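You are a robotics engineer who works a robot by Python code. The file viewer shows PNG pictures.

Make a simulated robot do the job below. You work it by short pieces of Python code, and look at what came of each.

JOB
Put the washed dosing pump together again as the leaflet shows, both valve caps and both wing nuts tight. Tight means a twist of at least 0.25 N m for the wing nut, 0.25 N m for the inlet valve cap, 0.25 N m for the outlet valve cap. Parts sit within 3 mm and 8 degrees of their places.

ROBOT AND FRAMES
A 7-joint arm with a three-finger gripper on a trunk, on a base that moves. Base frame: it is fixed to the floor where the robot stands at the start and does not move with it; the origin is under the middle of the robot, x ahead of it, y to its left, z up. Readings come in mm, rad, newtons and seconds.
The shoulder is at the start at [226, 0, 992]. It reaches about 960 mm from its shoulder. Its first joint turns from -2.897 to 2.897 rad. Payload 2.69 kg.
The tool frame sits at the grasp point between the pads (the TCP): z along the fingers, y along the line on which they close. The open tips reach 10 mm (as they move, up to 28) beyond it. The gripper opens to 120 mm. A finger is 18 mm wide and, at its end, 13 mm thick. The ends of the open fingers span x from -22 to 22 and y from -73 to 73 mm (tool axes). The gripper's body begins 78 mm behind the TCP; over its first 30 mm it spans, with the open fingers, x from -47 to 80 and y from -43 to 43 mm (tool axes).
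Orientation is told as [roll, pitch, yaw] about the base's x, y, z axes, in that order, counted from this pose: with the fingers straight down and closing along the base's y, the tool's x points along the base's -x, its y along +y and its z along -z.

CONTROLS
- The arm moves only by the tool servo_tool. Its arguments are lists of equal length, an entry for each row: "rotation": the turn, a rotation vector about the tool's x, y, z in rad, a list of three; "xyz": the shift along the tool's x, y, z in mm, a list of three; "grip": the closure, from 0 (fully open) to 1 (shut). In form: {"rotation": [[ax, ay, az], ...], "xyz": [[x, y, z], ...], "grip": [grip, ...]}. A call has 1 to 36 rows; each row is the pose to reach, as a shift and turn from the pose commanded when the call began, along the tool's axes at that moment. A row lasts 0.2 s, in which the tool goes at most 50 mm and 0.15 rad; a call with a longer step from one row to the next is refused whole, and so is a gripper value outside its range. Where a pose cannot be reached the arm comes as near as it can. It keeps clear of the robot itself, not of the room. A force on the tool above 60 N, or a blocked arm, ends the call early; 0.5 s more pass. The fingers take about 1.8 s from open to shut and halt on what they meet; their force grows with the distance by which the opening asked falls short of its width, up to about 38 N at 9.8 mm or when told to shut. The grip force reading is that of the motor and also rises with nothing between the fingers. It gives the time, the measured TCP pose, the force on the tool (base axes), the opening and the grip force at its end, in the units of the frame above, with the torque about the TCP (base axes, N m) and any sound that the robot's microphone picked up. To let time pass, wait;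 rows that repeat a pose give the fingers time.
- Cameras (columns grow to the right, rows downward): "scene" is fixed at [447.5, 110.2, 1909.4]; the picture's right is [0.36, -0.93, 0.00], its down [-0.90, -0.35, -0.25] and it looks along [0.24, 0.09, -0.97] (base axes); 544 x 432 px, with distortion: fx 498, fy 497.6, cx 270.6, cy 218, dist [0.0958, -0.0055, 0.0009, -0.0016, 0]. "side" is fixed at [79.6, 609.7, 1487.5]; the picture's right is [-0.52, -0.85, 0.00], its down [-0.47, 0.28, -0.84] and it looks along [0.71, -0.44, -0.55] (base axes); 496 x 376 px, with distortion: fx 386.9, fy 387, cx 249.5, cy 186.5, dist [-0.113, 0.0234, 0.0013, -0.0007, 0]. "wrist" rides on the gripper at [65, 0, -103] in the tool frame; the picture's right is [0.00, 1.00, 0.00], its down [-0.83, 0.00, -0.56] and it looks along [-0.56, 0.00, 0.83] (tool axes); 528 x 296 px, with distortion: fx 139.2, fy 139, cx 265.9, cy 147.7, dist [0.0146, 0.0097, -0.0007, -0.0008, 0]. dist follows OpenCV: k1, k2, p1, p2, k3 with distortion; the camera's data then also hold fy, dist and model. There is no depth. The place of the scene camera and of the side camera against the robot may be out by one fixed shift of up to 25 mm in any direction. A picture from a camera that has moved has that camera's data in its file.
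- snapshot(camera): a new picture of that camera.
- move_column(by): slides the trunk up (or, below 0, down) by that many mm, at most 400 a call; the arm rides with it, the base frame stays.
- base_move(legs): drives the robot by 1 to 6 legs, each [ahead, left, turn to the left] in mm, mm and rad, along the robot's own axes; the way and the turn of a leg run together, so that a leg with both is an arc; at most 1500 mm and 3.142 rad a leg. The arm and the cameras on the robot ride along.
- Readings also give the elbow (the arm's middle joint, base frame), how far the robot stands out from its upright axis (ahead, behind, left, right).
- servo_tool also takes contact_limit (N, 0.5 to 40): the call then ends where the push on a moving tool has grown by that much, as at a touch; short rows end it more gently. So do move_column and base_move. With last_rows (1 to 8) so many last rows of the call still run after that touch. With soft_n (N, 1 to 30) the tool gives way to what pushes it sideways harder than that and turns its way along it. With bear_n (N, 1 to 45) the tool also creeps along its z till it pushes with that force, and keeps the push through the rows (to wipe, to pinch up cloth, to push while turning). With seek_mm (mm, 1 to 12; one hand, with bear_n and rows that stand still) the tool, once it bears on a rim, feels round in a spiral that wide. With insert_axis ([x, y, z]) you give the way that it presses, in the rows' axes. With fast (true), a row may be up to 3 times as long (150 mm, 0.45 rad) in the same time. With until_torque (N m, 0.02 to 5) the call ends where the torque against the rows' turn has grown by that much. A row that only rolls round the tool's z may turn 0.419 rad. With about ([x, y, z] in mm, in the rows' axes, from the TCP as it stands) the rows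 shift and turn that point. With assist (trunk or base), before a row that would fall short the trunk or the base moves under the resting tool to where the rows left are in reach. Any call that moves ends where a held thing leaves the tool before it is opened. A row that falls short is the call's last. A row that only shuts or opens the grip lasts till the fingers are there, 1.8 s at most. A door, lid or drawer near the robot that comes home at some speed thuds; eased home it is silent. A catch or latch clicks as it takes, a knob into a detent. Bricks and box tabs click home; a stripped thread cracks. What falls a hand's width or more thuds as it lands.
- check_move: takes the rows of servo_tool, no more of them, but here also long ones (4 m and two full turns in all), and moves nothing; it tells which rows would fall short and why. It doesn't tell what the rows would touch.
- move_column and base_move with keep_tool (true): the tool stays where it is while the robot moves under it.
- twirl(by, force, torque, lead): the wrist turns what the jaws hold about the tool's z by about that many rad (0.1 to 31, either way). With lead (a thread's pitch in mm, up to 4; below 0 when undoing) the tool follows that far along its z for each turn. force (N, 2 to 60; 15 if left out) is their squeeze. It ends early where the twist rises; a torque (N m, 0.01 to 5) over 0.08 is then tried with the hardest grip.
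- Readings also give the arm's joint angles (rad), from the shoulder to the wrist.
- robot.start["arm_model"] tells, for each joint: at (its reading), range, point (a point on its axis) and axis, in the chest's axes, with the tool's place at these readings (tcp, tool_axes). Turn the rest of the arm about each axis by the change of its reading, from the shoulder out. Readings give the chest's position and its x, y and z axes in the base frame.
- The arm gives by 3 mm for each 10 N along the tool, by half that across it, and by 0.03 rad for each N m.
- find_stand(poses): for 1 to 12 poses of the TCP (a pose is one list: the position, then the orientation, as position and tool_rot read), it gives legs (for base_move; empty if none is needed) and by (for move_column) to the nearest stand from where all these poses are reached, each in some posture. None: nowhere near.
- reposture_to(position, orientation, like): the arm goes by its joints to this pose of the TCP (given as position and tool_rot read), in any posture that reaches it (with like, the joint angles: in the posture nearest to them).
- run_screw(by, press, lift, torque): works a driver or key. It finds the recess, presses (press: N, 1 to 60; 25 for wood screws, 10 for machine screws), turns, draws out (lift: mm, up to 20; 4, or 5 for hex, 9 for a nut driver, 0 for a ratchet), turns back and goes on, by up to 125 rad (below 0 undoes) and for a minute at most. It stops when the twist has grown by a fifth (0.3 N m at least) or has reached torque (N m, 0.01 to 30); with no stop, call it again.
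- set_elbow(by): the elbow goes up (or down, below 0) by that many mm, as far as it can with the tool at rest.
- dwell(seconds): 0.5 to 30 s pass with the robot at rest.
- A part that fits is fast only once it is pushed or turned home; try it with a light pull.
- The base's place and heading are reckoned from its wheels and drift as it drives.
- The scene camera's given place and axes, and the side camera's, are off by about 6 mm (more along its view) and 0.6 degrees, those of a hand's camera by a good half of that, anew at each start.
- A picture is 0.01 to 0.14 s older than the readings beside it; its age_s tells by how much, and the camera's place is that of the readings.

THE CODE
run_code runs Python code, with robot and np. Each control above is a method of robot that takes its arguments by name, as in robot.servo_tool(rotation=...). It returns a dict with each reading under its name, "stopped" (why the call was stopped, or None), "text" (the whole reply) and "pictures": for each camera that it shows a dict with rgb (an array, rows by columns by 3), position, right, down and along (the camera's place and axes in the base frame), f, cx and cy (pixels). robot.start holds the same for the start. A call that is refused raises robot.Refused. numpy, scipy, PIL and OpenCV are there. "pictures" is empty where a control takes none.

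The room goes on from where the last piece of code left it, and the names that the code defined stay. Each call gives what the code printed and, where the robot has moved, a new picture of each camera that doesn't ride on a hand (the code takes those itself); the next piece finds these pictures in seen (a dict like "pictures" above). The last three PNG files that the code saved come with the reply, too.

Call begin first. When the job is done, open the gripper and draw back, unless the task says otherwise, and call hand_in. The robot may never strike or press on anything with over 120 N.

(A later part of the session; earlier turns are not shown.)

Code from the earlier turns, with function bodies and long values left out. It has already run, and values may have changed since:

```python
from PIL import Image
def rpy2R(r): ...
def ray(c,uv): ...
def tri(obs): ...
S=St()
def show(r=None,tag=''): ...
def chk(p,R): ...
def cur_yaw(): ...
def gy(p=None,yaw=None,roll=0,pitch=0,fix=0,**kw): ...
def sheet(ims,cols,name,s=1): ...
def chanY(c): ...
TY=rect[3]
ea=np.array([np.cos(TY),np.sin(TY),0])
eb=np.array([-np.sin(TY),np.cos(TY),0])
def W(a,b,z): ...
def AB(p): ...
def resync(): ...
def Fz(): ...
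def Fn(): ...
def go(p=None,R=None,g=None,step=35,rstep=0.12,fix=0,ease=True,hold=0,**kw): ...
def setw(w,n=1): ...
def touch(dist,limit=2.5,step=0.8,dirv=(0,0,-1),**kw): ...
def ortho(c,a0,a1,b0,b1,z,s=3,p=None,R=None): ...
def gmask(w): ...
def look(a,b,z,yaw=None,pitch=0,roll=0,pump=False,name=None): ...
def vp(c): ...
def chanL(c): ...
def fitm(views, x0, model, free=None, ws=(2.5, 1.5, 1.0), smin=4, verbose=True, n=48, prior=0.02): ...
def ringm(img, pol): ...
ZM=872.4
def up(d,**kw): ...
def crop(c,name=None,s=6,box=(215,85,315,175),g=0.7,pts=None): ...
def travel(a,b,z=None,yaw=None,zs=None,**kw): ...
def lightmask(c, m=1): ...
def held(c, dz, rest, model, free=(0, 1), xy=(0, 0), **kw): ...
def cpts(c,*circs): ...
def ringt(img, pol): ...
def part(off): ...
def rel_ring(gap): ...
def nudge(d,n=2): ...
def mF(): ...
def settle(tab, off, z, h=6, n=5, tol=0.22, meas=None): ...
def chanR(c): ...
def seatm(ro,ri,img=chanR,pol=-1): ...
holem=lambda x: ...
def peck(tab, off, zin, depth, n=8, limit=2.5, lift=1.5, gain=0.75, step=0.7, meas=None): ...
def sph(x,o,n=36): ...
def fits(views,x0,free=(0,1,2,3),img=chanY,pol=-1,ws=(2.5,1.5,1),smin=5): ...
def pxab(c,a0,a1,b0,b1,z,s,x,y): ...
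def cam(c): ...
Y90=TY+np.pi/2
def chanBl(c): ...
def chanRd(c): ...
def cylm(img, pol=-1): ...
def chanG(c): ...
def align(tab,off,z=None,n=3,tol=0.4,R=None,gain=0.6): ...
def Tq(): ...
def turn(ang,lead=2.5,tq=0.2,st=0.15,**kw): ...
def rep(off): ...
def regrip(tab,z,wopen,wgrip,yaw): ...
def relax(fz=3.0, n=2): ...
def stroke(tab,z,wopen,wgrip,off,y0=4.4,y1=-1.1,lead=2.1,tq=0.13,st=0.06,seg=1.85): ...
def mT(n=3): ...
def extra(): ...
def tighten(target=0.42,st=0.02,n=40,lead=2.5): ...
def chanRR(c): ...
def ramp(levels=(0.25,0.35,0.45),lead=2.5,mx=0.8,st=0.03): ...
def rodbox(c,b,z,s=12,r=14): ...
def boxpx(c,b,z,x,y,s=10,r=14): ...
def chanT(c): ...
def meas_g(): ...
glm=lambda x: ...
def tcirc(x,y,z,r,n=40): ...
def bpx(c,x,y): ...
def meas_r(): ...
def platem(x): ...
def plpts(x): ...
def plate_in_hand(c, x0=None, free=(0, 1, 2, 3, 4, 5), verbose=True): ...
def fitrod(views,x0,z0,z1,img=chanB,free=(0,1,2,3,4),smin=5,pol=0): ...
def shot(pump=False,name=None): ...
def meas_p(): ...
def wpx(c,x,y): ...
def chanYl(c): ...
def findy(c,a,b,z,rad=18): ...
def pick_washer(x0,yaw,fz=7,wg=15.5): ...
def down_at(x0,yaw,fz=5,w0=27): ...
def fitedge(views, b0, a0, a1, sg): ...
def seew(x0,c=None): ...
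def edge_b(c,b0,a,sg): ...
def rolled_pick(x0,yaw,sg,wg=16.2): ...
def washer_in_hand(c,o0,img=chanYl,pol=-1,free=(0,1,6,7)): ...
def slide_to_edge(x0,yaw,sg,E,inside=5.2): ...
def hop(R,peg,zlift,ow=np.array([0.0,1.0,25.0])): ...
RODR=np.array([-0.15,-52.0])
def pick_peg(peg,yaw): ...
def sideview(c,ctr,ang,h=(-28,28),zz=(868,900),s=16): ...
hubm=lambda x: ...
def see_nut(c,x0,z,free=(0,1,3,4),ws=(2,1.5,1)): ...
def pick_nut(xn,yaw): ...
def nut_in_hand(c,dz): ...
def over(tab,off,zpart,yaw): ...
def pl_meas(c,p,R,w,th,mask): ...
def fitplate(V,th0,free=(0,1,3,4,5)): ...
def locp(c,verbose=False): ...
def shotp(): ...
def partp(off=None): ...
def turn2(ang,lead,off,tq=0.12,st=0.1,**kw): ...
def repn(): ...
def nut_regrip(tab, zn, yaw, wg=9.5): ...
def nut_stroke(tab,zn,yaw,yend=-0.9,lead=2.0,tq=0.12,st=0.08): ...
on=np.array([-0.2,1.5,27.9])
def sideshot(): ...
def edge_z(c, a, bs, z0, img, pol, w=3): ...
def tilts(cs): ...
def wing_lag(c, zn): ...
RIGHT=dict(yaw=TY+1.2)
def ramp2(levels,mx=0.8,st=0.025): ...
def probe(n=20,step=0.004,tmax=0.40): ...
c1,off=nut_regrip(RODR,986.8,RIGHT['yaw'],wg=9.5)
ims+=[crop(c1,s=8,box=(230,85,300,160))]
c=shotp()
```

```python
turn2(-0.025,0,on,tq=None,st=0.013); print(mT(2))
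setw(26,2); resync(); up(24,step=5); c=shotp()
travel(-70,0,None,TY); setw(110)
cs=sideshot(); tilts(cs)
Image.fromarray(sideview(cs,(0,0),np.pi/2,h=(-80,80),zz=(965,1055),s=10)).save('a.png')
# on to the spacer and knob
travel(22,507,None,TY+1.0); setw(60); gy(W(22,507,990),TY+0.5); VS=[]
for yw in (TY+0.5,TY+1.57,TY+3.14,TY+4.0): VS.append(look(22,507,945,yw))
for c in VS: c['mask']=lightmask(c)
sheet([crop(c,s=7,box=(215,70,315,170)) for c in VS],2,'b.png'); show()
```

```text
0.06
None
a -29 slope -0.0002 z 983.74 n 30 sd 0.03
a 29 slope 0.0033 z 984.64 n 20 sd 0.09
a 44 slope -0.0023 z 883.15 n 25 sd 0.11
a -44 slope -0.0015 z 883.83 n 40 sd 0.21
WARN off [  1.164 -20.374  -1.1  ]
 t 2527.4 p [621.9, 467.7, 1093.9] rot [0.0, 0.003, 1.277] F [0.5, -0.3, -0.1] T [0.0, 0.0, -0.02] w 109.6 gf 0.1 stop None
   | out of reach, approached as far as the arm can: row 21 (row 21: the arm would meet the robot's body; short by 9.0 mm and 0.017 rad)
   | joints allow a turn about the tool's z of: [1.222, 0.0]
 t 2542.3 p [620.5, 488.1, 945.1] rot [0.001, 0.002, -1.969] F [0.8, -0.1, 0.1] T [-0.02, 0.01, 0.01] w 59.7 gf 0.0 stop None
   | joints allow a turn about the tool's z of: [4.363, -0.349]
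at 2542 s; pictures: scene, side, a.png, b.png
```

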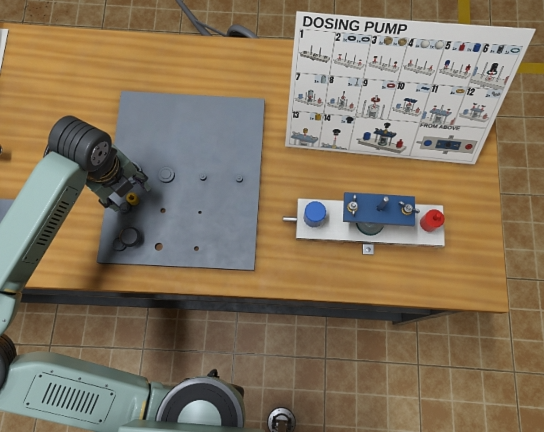

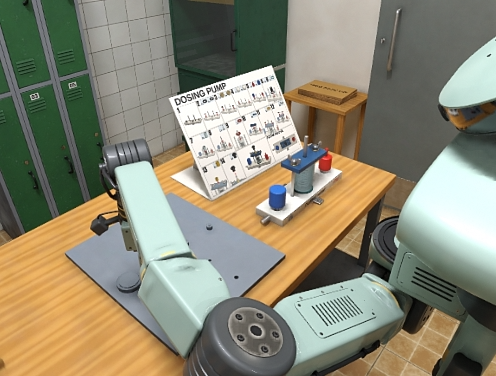

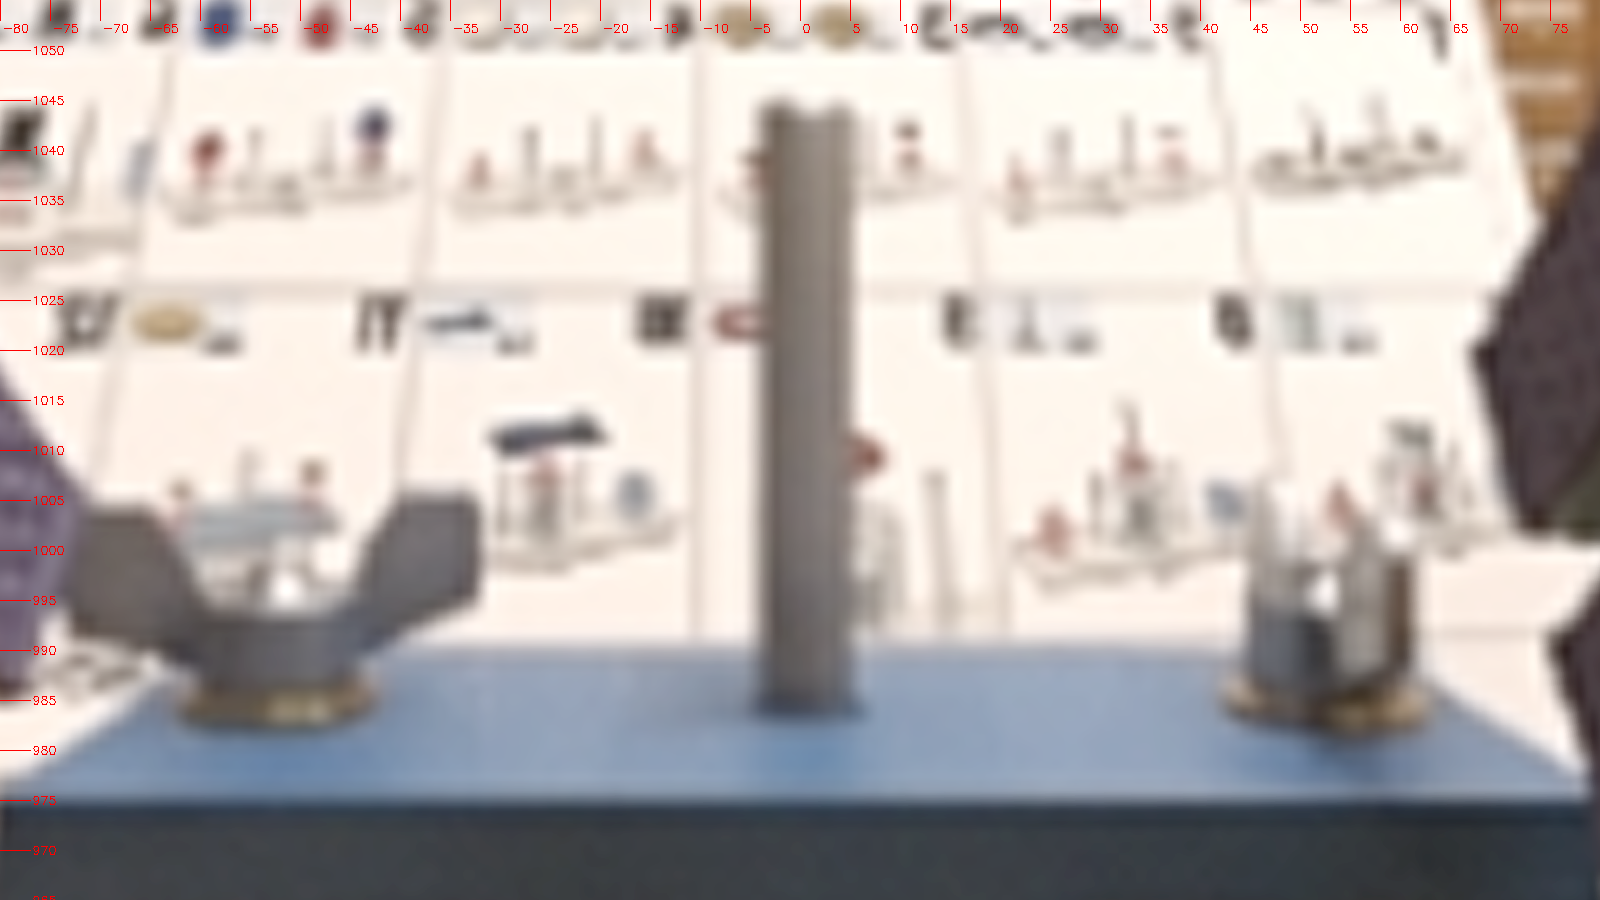

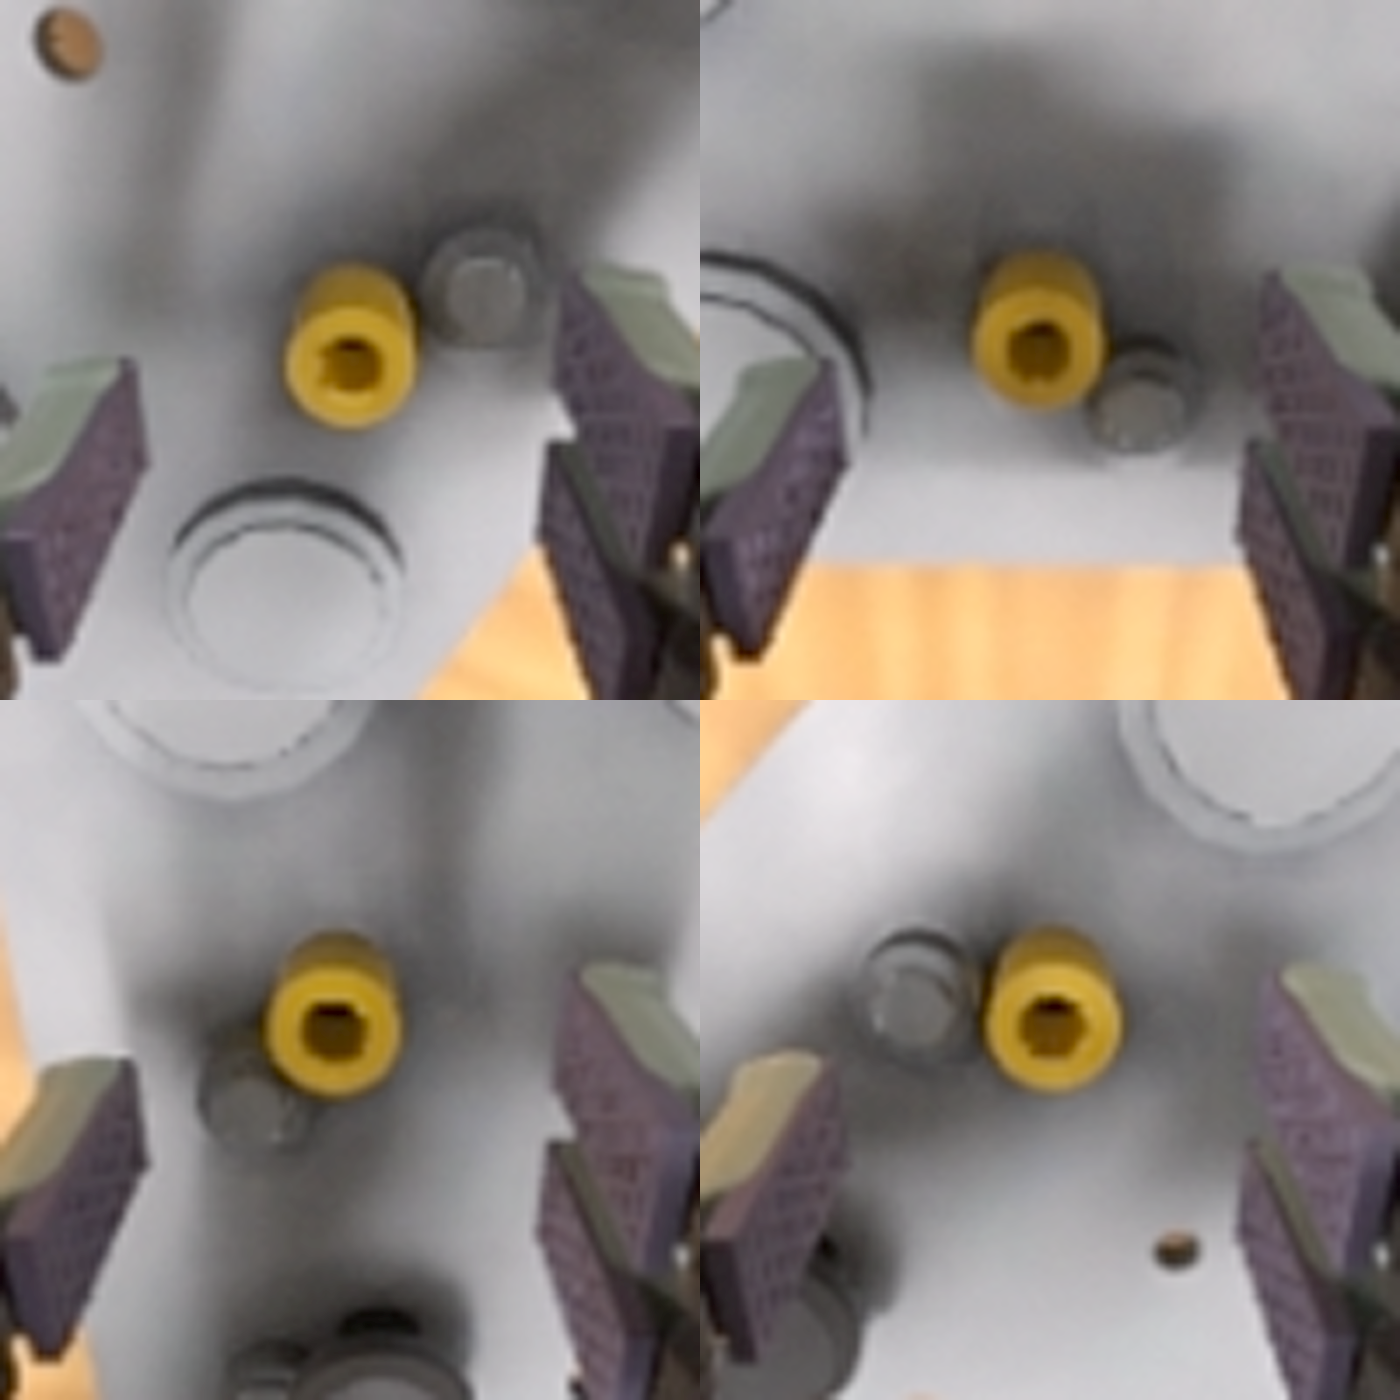

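```python
print(S.r['text'])
pts=[(265.0,122.3),(263.3,120.0),(262.8,117.2),(265.6,116.6)]
Pn,e=tri([(cam(c),np.array(u)-0.5) for c,u in zip(VS,pts)]); q=AB(Pn); print(q,e)
spm=lambda x:[(x[0],x[1],x[2],x[3],'far',-1,chanYl),(x[0],x[1],ZM,x[3],'near',-1,chanYl),(x[0],x[1],x[2],x[4],'all',1,chanY)]
xs=fitm(VS,[q[0],q[1],q[2],11,5.5],spm,ws=(2,1.5,1))
sheet([ortho(c,xs[0]-16,xs[0]+16,xs[1]-16,xs[1]+16,xs[2],s=14) for c in VS],4,'a.png')
Image.fromarray(ortho(VS[1],-110,110,430,570,884,s=4)).save('b.png')
```

```text
time: 2542.3
position: [620.5, 488.1, 945.1]
tool_rot: [0.001, 0.002, -1.969]
wrist_force: [0.8, -0.1, 0.1]
wrist_torque: [-0.02, 0.01, 0.01]
gripper_width: 59.7
gripper_force: 0.0
joint angles: [-1.491, 1.929, 1.346, 1.827, 1.166, 1.684, -1.288]
elbow: [264.9, 498.7, 1127.6]
joints allow a turn about the tool's z of: [4.363, -0.349]
trunk travel left (down, up): [-569.0, 44.0]
robot x, y, heading: [82.7, 102.3, 0.286]
stands out: [691.0, 306.0, 404.0, 306.0]
chest position: [200.7, 134.0, 992.6]
chest axes: [[0.96, 0.28, 0.0], [-0.28, 0.96, -0.0001], [0.0, 0.0001, 1.0]]
[ 24.752 508.706 892.099] [array([-0.2, -0.5]), array([-0.9,  0.1]), array([-0.1,  0.2]), array([-0.5,  0.2])]
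fit [ 24.21 508.88 892.54  11.6    5.62] n 341 med 0.37
at 2542 s; pictures: a.png, b.png
```

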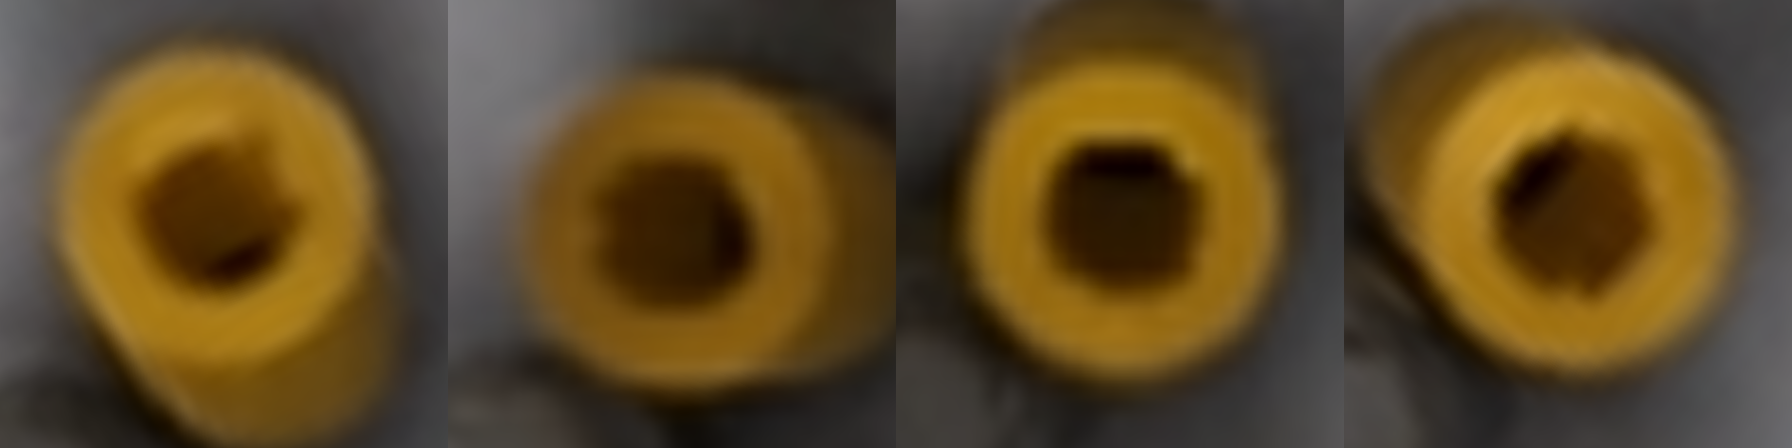

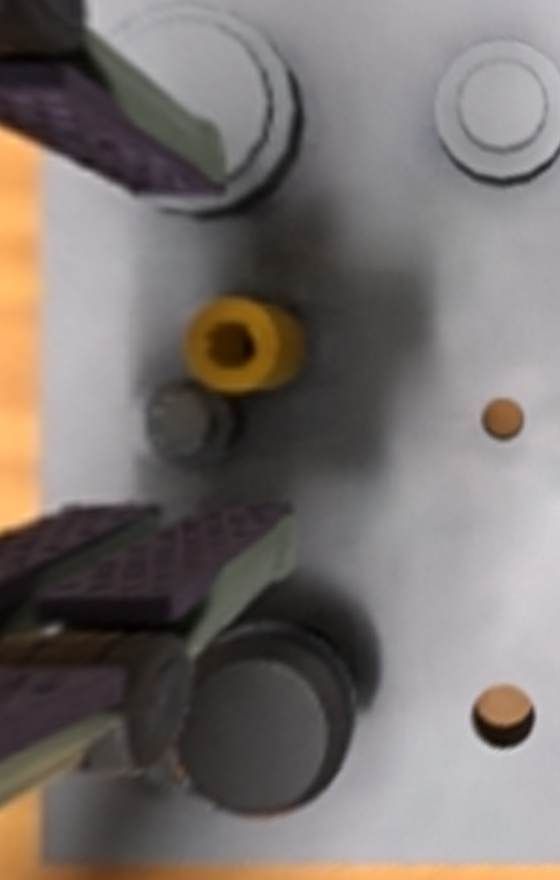

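```python
HS=20.0
yaw=TY+2.5; R=rpy2R([0,0,yaw]); d=AB(W(0,0,0)+R@np.array([0,0.9,0]))[:2]
gy(W(xs[0]-d[0],xs[1]-d[1],945),yaw,fix=1); setw(32)
go(W(xs[0]-d[0],xs[1]-d[1],914),R,step=4,contact_limit=3,hold=1); assert not S.r['stopped']
def see_sp(c,x0,zt,free=(0,1,3,4)):
    c2=dict(c); c2['mask']=lightmask(c,0); return fitm([c2],[x0[0],x0[1],zt,11.3,5.6],lambda x:[(x[0],x[1],x[2],x[3],'far',-1,chanYl),(x[0],x[1],x[2]-HS,x[3],'near',-1,chanYl),(x[0],x[1],x[2],x[4],'all',1,chanY)],free=free,ws=(2,1.5,1))
c=shot(); x=see_sp(c,xs,ZM+HS); o=c['Rr'].T@(W(*x[:3])-c['p']); print('off',o)
e=c['Rr']@np.array([o[0],o[1]-0.9,0]); nudge((0.8*e@ea,0.8*e@eb,0),1)
hit=touch(c['p'][2]-910.3,limit=2.5,step=0.8); c=shot(); print(hit,AB(c['p']))
x=see_sp(c,xs,ZM+HS); o=c['Rr'].T@(W(*x[:3])-c['p']); print('off',o)
crop(c,'a.png',s=10,box=(230,90,300,160)); show()
```

```text
fit [ 24.22 508.54 892.4   12.59   5.94] n 92 med 0.18
off [-0.321  0.572 22.107]
False [ 25.406 509.443 910.592]
fit [ 24.56 508.17 892.4   12.56   5.75] n 94 med 0.18
off [ 0.07   1.503 18.194]
 t 2552.6 p [624.4, 491.9, 911.7] rot [0.002, 0.0, 2.812] F [0.3, 0.1, -0.1] T [0.03, 0.01, -0.01] w 31.6 gf 0.0 stop None
   | joints allow a turn about the tool's z of: [2.793, -1.222]
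at 2553 s; pictures: scene, side, a.png
```

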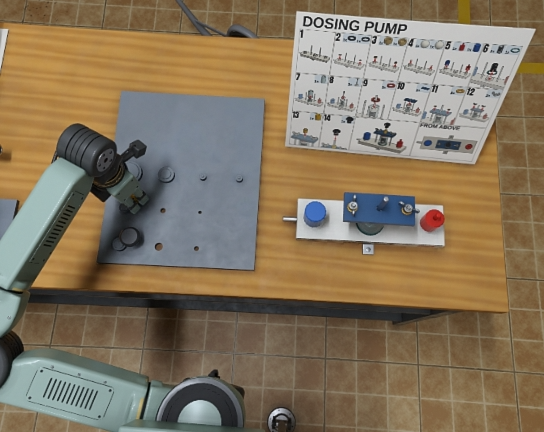

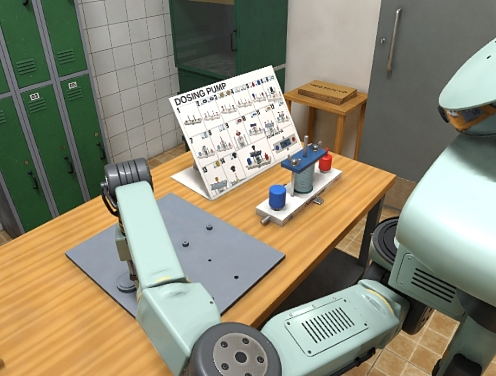

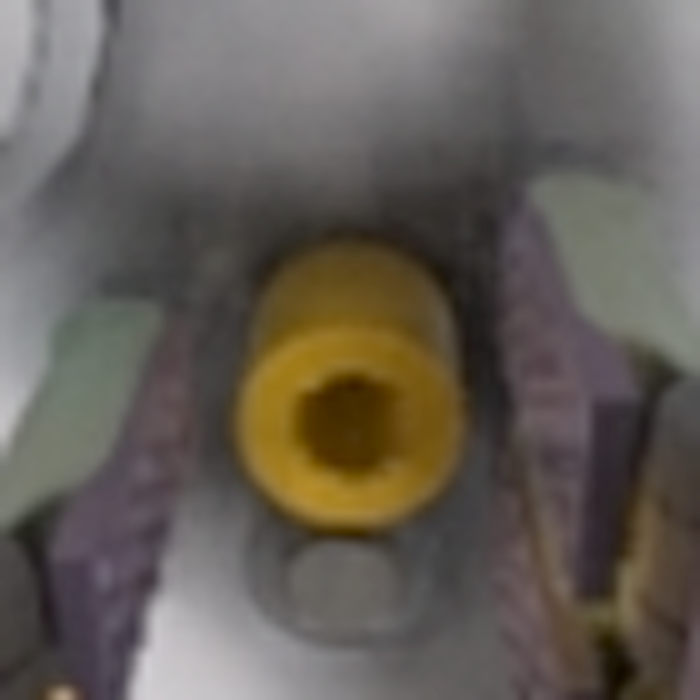

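```python
setw(26,2); setw(17.5,2); print(S.r['gripper_width'],S.r['gripper_force'],mF())
c0=shot(); dzs=c0['p'][2]-ZM; print(dzs)
def sp_in_hand(c):
    q=AB(c['p']+c['Rr']@np.array([0,1.2,dzs-HS])); x=see_sp(c,q,q[2]); o=c['Rr'].T@(W(*x[:3])-c['p'])+[0,0,HS]; print('  in hand',o.round(2)); return o
sp_in_hand(c0)
up(25,step=4); c1=shot(); osp=sp_in_hand(c1)
sheet([crop(c,s=10,box=(230,90,300,160)) for c in(c0,c1)],2,'a.png')
print(chk(W(60,400,1000),[0,0,TY+2.2]),chk(W(60,300,1110),[0,0,Y90]),chk(W(0,0,1110),[0,0,Y90])); show()
```

```text
20.8 9.0 [-0.207  0.236  0.17 ]
37.950177908521596
fit [ 23.62 508.7  892.4   12.94   5.97] n 77 med 0.25
  in hand [-0.21  1.4  37.95]
fit [ 24.92 508.98 916.77  11.     4.56] n 53 med 0.18
  in hand [ 0.36  0.43 37.95]
every row is in reach every row is in reach every row is in reach
 t 2556.6 p [622.9, 491.7, 934.7] rot [0.002, 0.001, 2.812] F [0.0, -0.3, -1.1] T [0.0, -0.01, -0.01] w 20.8 gf 8.8 stop None
   | joints allow a turn about the tool's z of: [2.793, -0.873]
at 2557 s; pictures: scene, side, a.png
```

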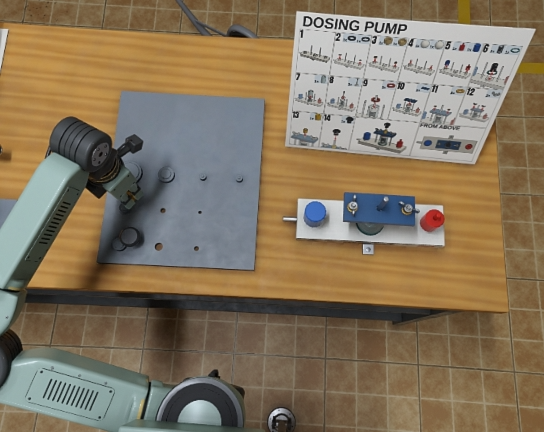

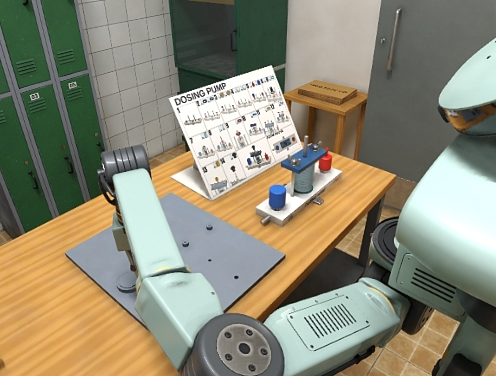

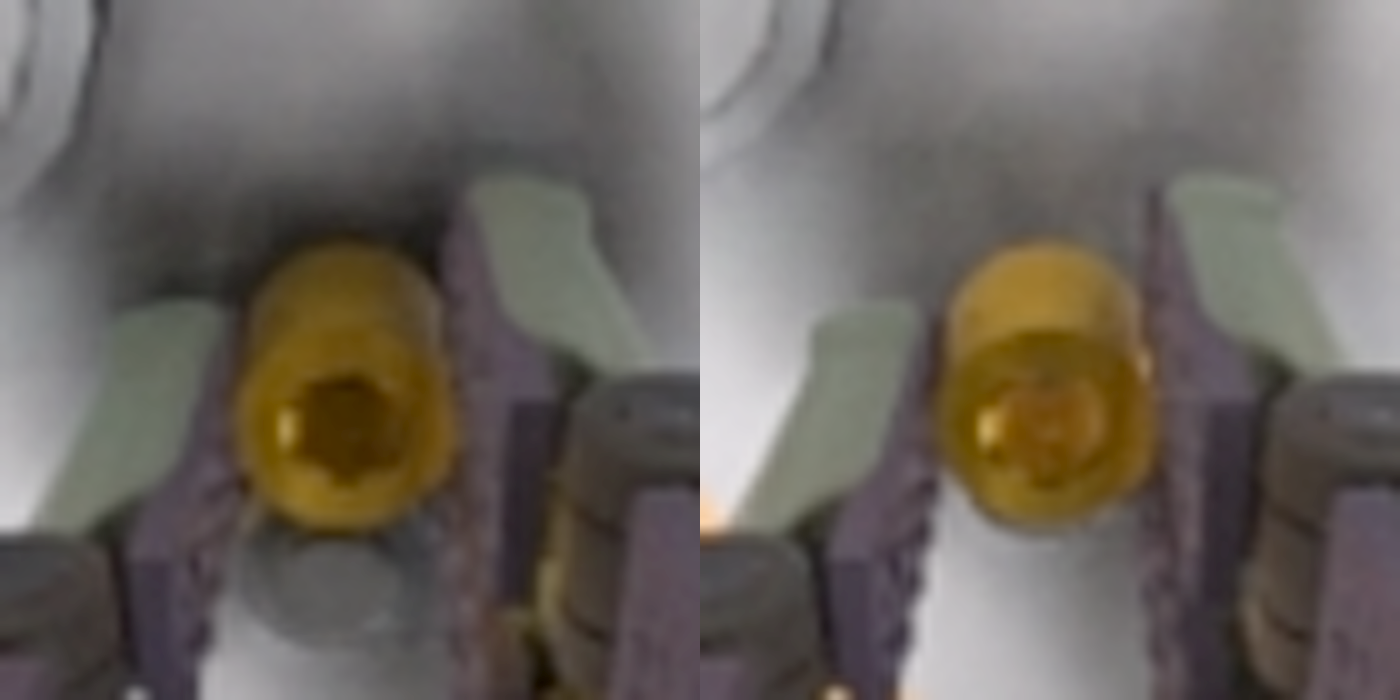

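```python
osp=np.array([-0.1,1.2,38.0])
up(45,step=15); r=gy(W(60,400,1000),TY+2.2,step=25); assert not r['stopped']
r=gy(W(60,300,1115),Y90,step=25); assert not r['stopped']
print(S.r['elbow'] if 'elbow' in S.r else '')
r=gy(W(0,100,1115),Y90,step=25); VP=[]
for (a,b,z,yw) in [(0,28,1095,Y90),(22,18,1095,TY+0.7),(-22,18,1095,TY+2.4),(0,0,1110,Y90)]:
    VP.append(look(a,b,z,yw,pump=True))
for c in VP: c['mask']=lightmask(c,2)
sheet([crop(c,s=7,box=(220,60,310,150),pts=cpts(c,(-0.3,0.5,1045,5))) for c in VP],2,'a.png'); show()
```

```text
[434.6, 439.6, 1181.8]
 t 2578.4 p [758.7, -0.9, 1110.3] rot [-0.002, 0.0, 1.887] F [0.1, 0.3, -0.3] T [0.02, 0.0, 0.02] w 20.8 gf 8.7 stop None
   | joints allow a turn about the tool's z of: [2.793, -3.142]
at 2578 s; pictures: scene, side, a.png
```

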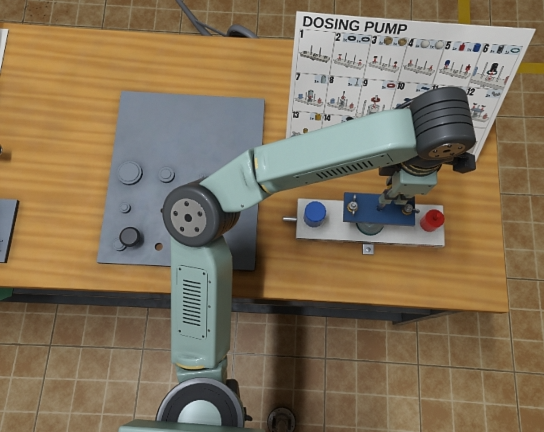

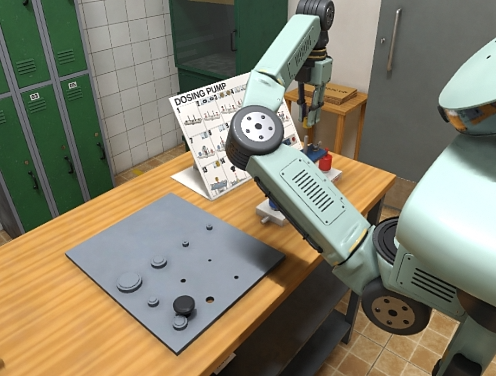

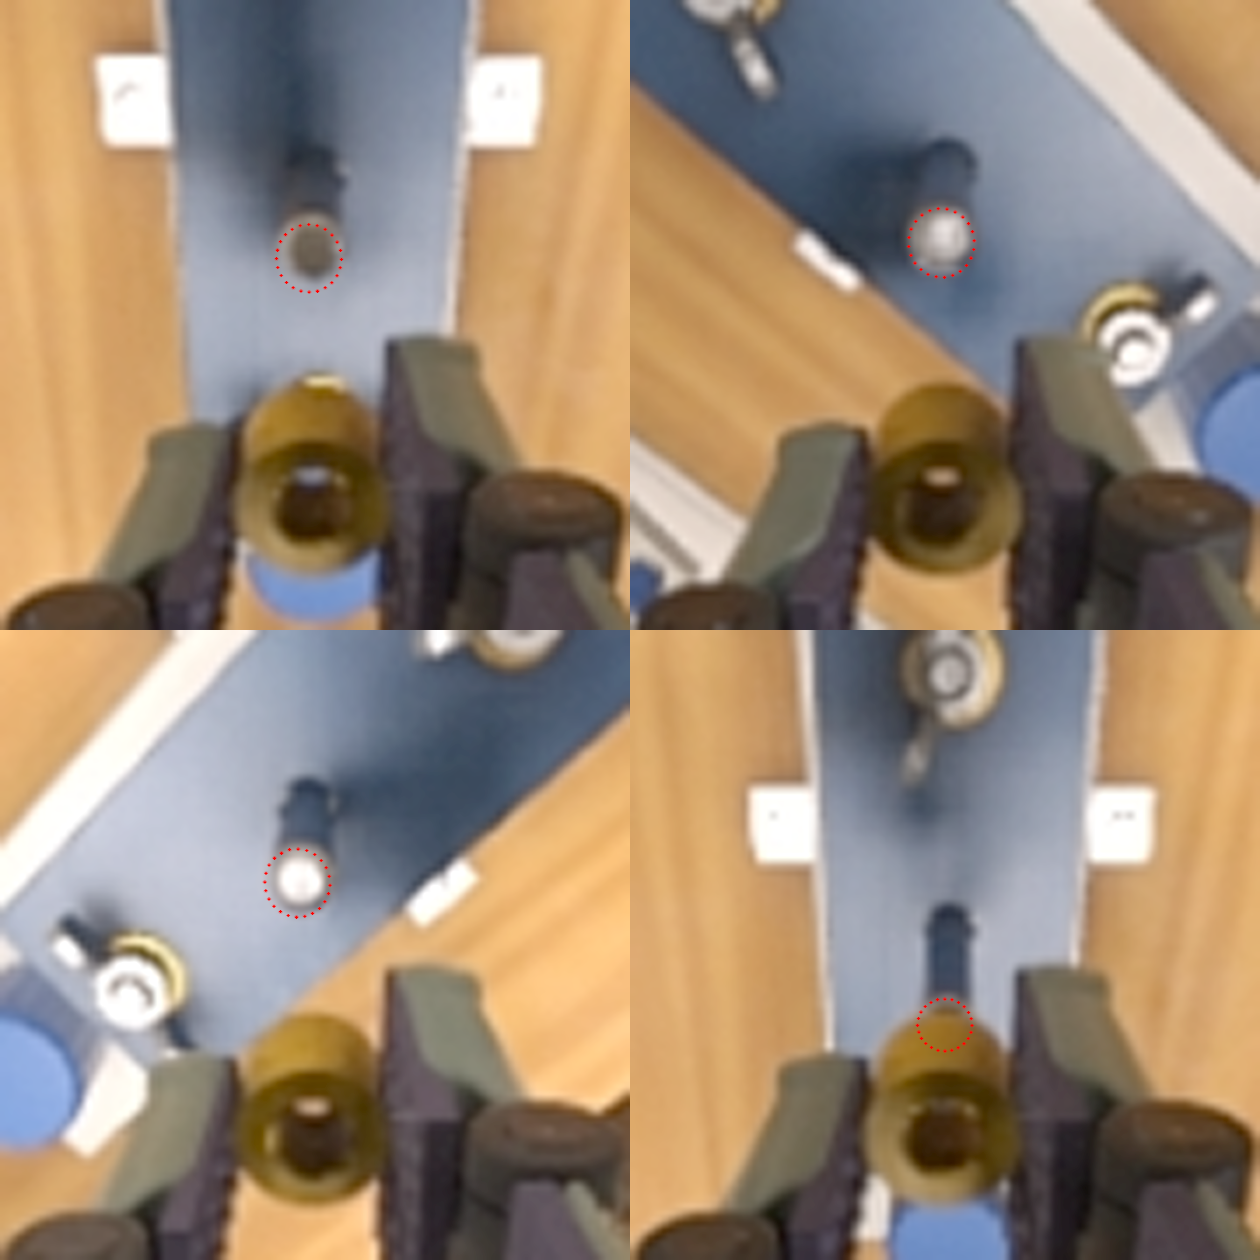

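```python
def onplane(c,uv,z):
    k=cam(c); d=ray(k,np.array(uv,float))[0]; return AB(k['position']+d*(z-k['position'][2])/d[2])
uvs=[(310/7+219.5,251/7+59.5),(312/7+219.5,238/7+59.5),(300/7+219.5,251/7+59.5)]
for c,u in zip(VP,uvs):
    c_=dict(c); c_['mask']=gmask(c['w']); locp(c_); print(onplane(c,u,1044.7),onplane(c_,u,1044.7))
ROD=np.mean([onplane(c,u,1044.7)[:2] for c,u in zip(VP,uvs)],0); print(ROD)
r=go(over(ROD,osp,1048,Y90),[0,0,Y90],step=4,contact_limit=3,hold=1); print(r['stopped'])
def partb(off):
    c=shot(True); c_=dict(c); locp(c_); return c,(AB(c['p']+c['Rr']@off)+AB(c_['p']+c_['Rr']@off))/2
for i in range(4):
    c,q=partb(osp); e=ROD-q[:2]; print(q,e)
    if np.linalg.norm(e)<0.35: break
    nudge((0.7*e[0],0.7*e[1],0),1)
hit=touch(10,limit=2.2,step=0.6); c,q=partb(osp); print(hit,q,mF())
crop(c,'a.png',s=10,box=(230,90,300,160),pts=cpts(c,(*ROD,1045,5))); show()
```

```text
[  -0.461   -0.609 1044.7  ] [   0.185    0.916 1044.7  ]
[  -0.924    0.086 1044.7  ] [   0.309   -0.145 1044.7  ]
[  -0.341   -0.011 1044.7  ] [   0.058    0.496 1044.7  ]
[-0.575 -0.178]
None
[  -0.488    0.606 1047.82 ] [-0.087 -0.784]
[  -0.276   -0.932 1047.042] [-0.3    0.753]
[  -0.368   -0.904 1047.212] [-0.207  0.726]
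[  -0.255   -0.782 1047.24 ] [-0.32   0.603]
False [  -0.381    1.147 1038.233] [ 0.   0.  -0.5]
 t 2587.4 p [756.6, 0.2, 1076.4] rot [0.001, 0.0, 1.887] F [0.0, 0.0, -0.5] T [-0.04, -0.01, 0.0] w 20.8 gf 8.0 stop None
   | joints allow a turn about the tool's z of: [2.793, -3.142]
at 2587 s; pictures: scene, side, a.png
```

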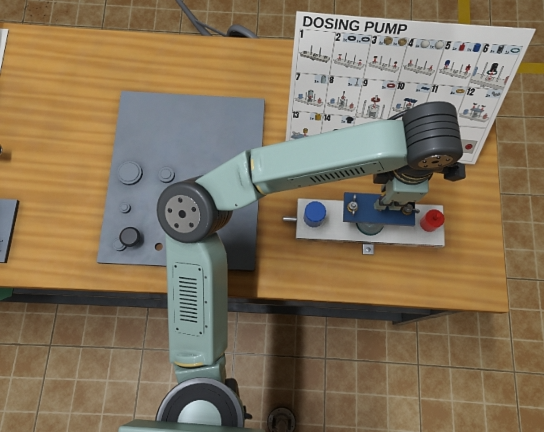

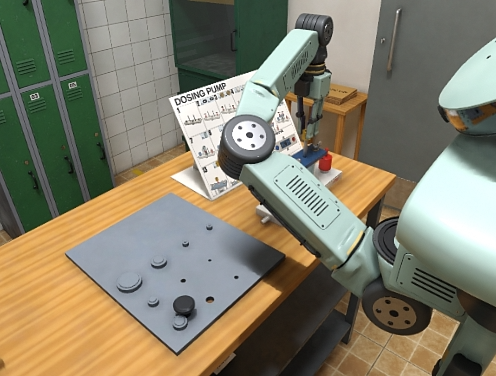

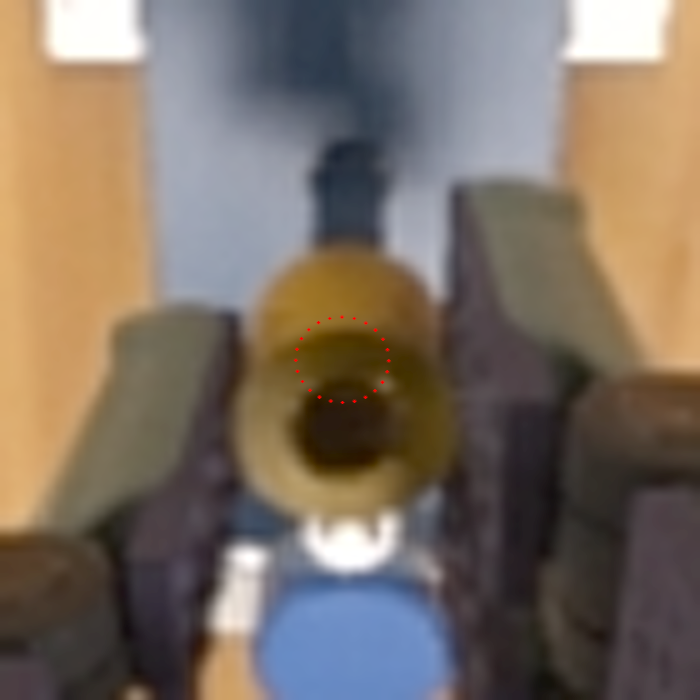

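```python
for k in range(14):
    c,q=partb(osp); f=np.array(S.r['wrist_force']); print(q.round(2),f,S.r['gripper_width'])
    if q[2]<985.5: break
    e=np.array([-0.2,0.1])-q[:2]
    if np.linalg.norm(f[:2])>1.5: nudge((f@ea/7,f@eb/7,0),1)
    elif np.linalg.norm(e)>0.7: nudge((0.5*e[0],0.5*e[1],0),1)
    hit=touch(min(12,q[2]-982.5),limit=3.0,step=1.2 if q[2]>998 else 0.7)
    if hit: print('hit',mF())
crop(c,'a.png',s=9,box=(220,70,310,165)); show()
```

```text
[  -0.35    1.15 1038.21] [ 0.   0.  -0.5] 20.8
[  -0.78    1.32 1026.57] [0.1 0.5 0.3] 20.8
[   0.11    0.11 1014.68] [ 0.2  0.7 -0.1] 20.8
[   0.17    0.02 1001.75] [0.2 0.6 0.2] 20.8
[ -0.41  -0.17 990.04] [ 0.8  0.4 -0.7] 20.8
[ -0.12   0.64 984.35] [0.9 0.2 2.4] 20.8
 t 2600.7 p [755.8, -0.6, 1021.7] rot [0.001, 0.0, 1.887] F [0.9, 0.2, 2.4] T [-0.02, -0.01, 0.0] w 20.8 gf 8.1 stop None
   | joints allow a turn about the tool's z of: [2.967, -3.142]
at 2601 s; pictures: scene, side, a.png
```

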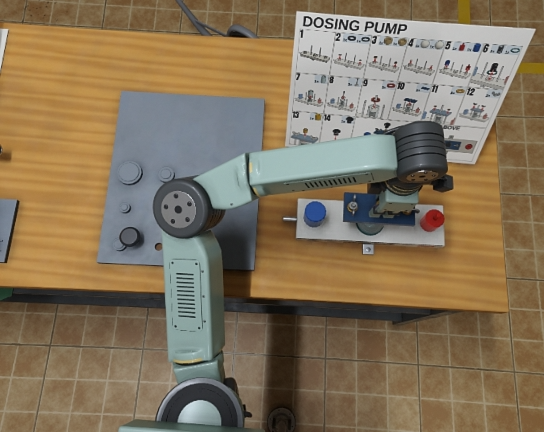

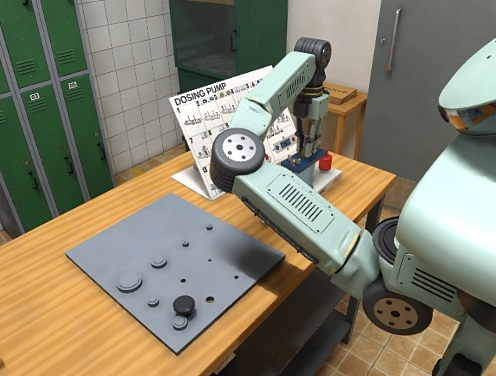

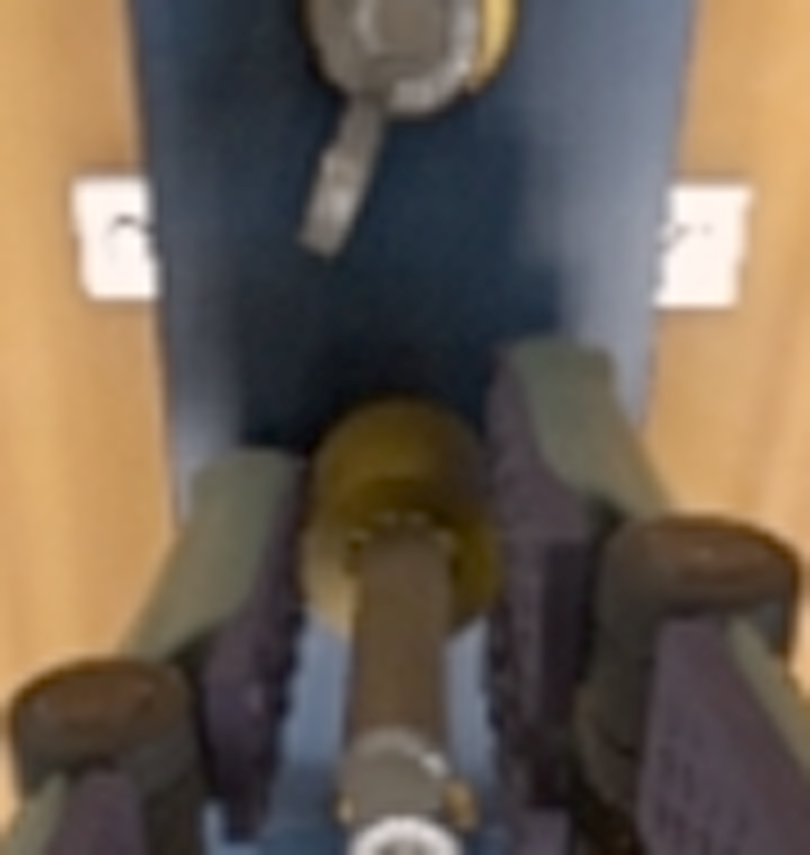

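```python
nudge((0,0,0.6),1); setw(30,2); resync(); c=shot(True); up(80,step=10); c1=shot(True)
r=gy(W(60,300,1100),Y90); assert not r['stopped']
setw(80)
print(chk(W(-63,498,990),[0,0,TY+1.57]),chk(W(-63,498,955),[0,0,TY+2.4]))
r=gy(W(20,420,1010),Y90); r=gy(W(-63,498,985),Y90); VK=[]
for yw in (TY+0.6,TY+1.57,TY+2.5): VK.append(look(-63,498,955,yw))
for c in VK: c['mask']=lightmask(c)
sheet([crop(c,s=6,box=(210,65,320,175),g=0.55) for c in VK],3,'b.png'); crop(c1,'a.png',s=7,box=(220,60,310,150)); show(); print(S.r['elbow'])
```

```text
every row is in reach every row is in reach
 t 2622.2 p [543.3, 453.5, 955.8] rot [-0.001, 0.001, 2.813] F [0.2, 0.0, -0.6] T [-0.04, -0.02, 0.01] w 79.8 gf 0.0 stop None
   | joints allow a turn about the tool's z of: [2.967, -0.175]
[189.2, 479.2, 1128.6]
at 2622 s; pictures: scene, side, b.png, a.png
```

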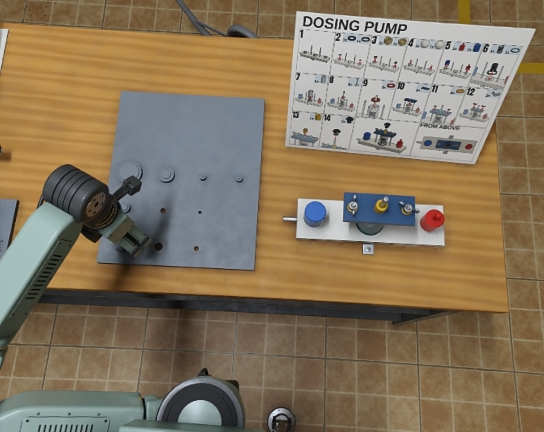

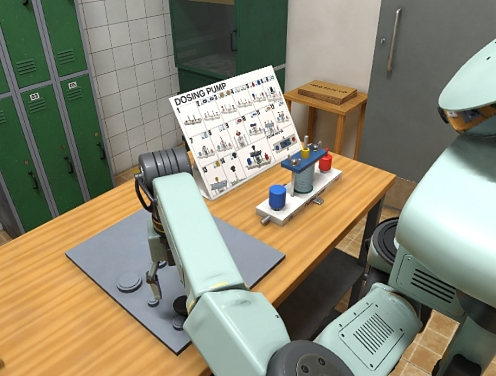

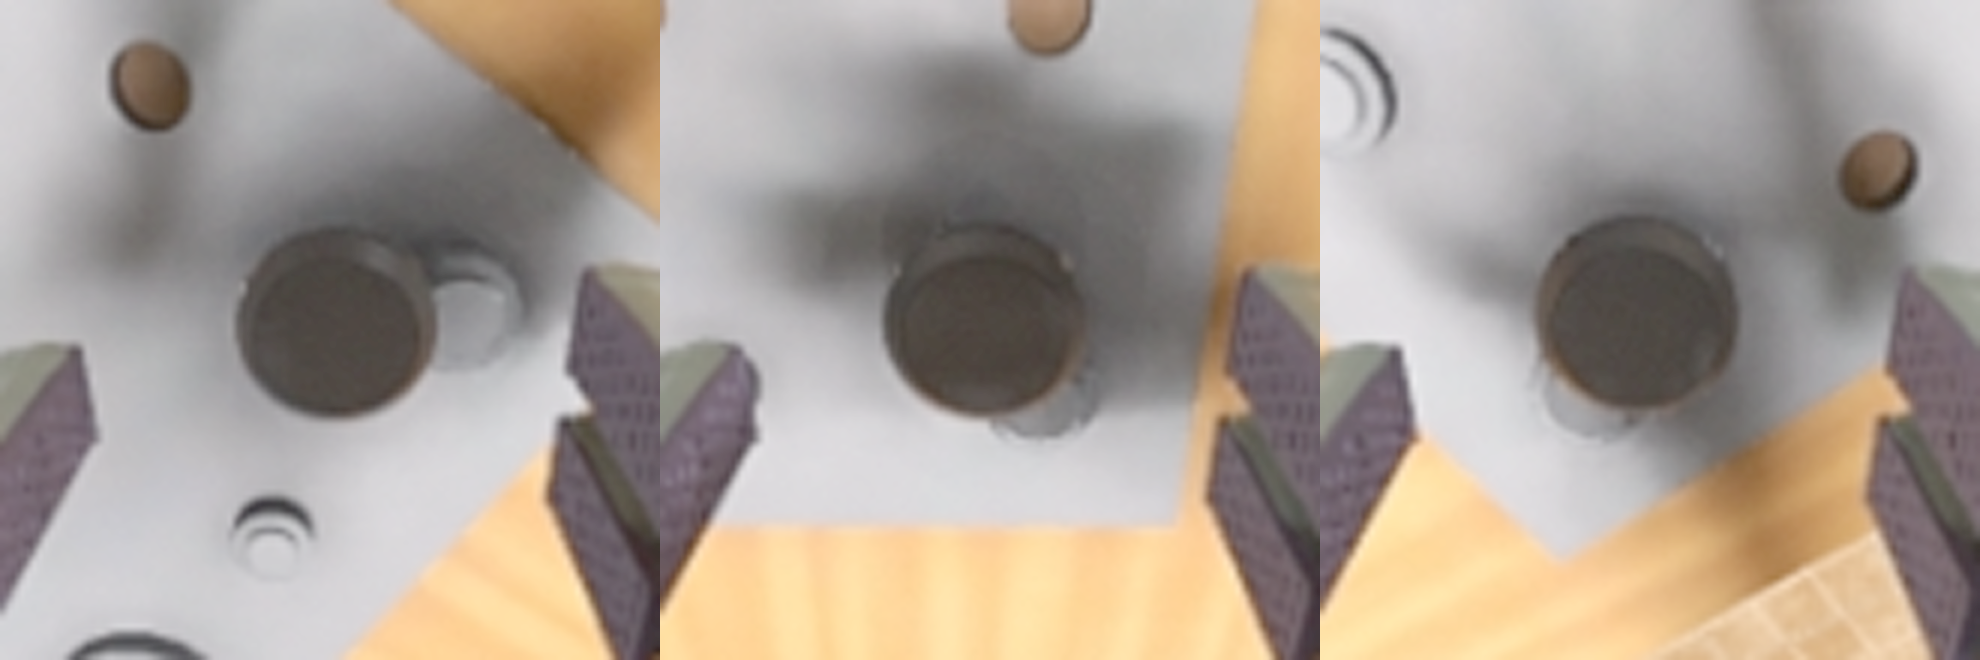

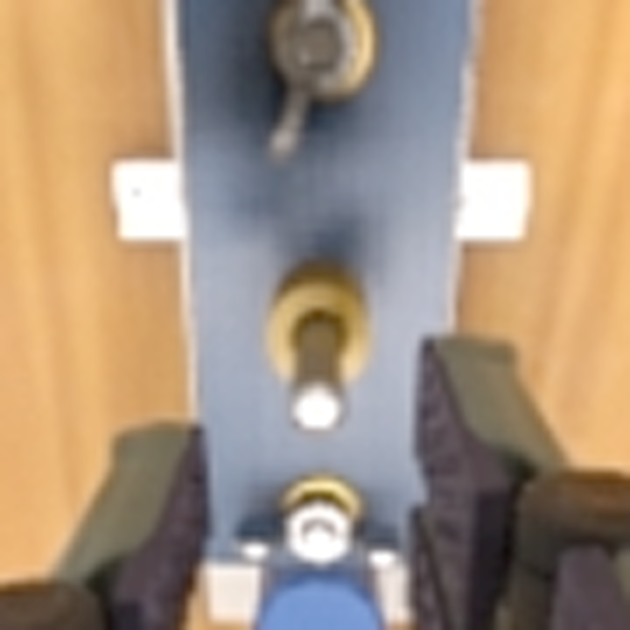

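```python
uvs=[(337/6+209.5,338/6+64.5),((985-660)/6+209.5,335/6+64.5),((1637-1320)/6+209.5,326/6+64.5)]
Pn,e=tri([(cam(c),np.array(u)) for c,u in zip(VK,uvs)]); qk=AB(Pn); print(qk,e)
gy(W(-63,480,975),Y90)
res=chk(W(-63,470,930),[0,-0.75,Y90]); print(res)
if 'every row is in reach' in res:
    cs=look(-63,470,930,Y90,pitch=-0.75); print(S.r['elbow'])
    gy(W(-63,480,975),Y90)
    Image.fromarray(sideview(cs,qk,0,h=(-35,35),zz=(862,920),s=13)).save('a.png')
    crop(cs,'b.png',s=6,box=(200,60,330,180),g=0.55)
show()
```

```text
[-62.181 500.458 901.624] [array([-0.5, -0.5]), array([-0.2,  0. ]), array([-0.5,  0.5])]
every row is in reach
[306.5, 485.9, 1154.0]
 t 2629.9 p [548.2, 436.5, 975.8] rot [0.001, 0.002, 1.883] F [-0.4, -1.1, 0.1] T [0.0, 0.02, 0.0] w 79.8 gf 0.0 stop None
   | joints allow a turn about the tool's z of: [2.094, -0.524]
at 2630 s; pictures: scene, side, a.png, b.png
```

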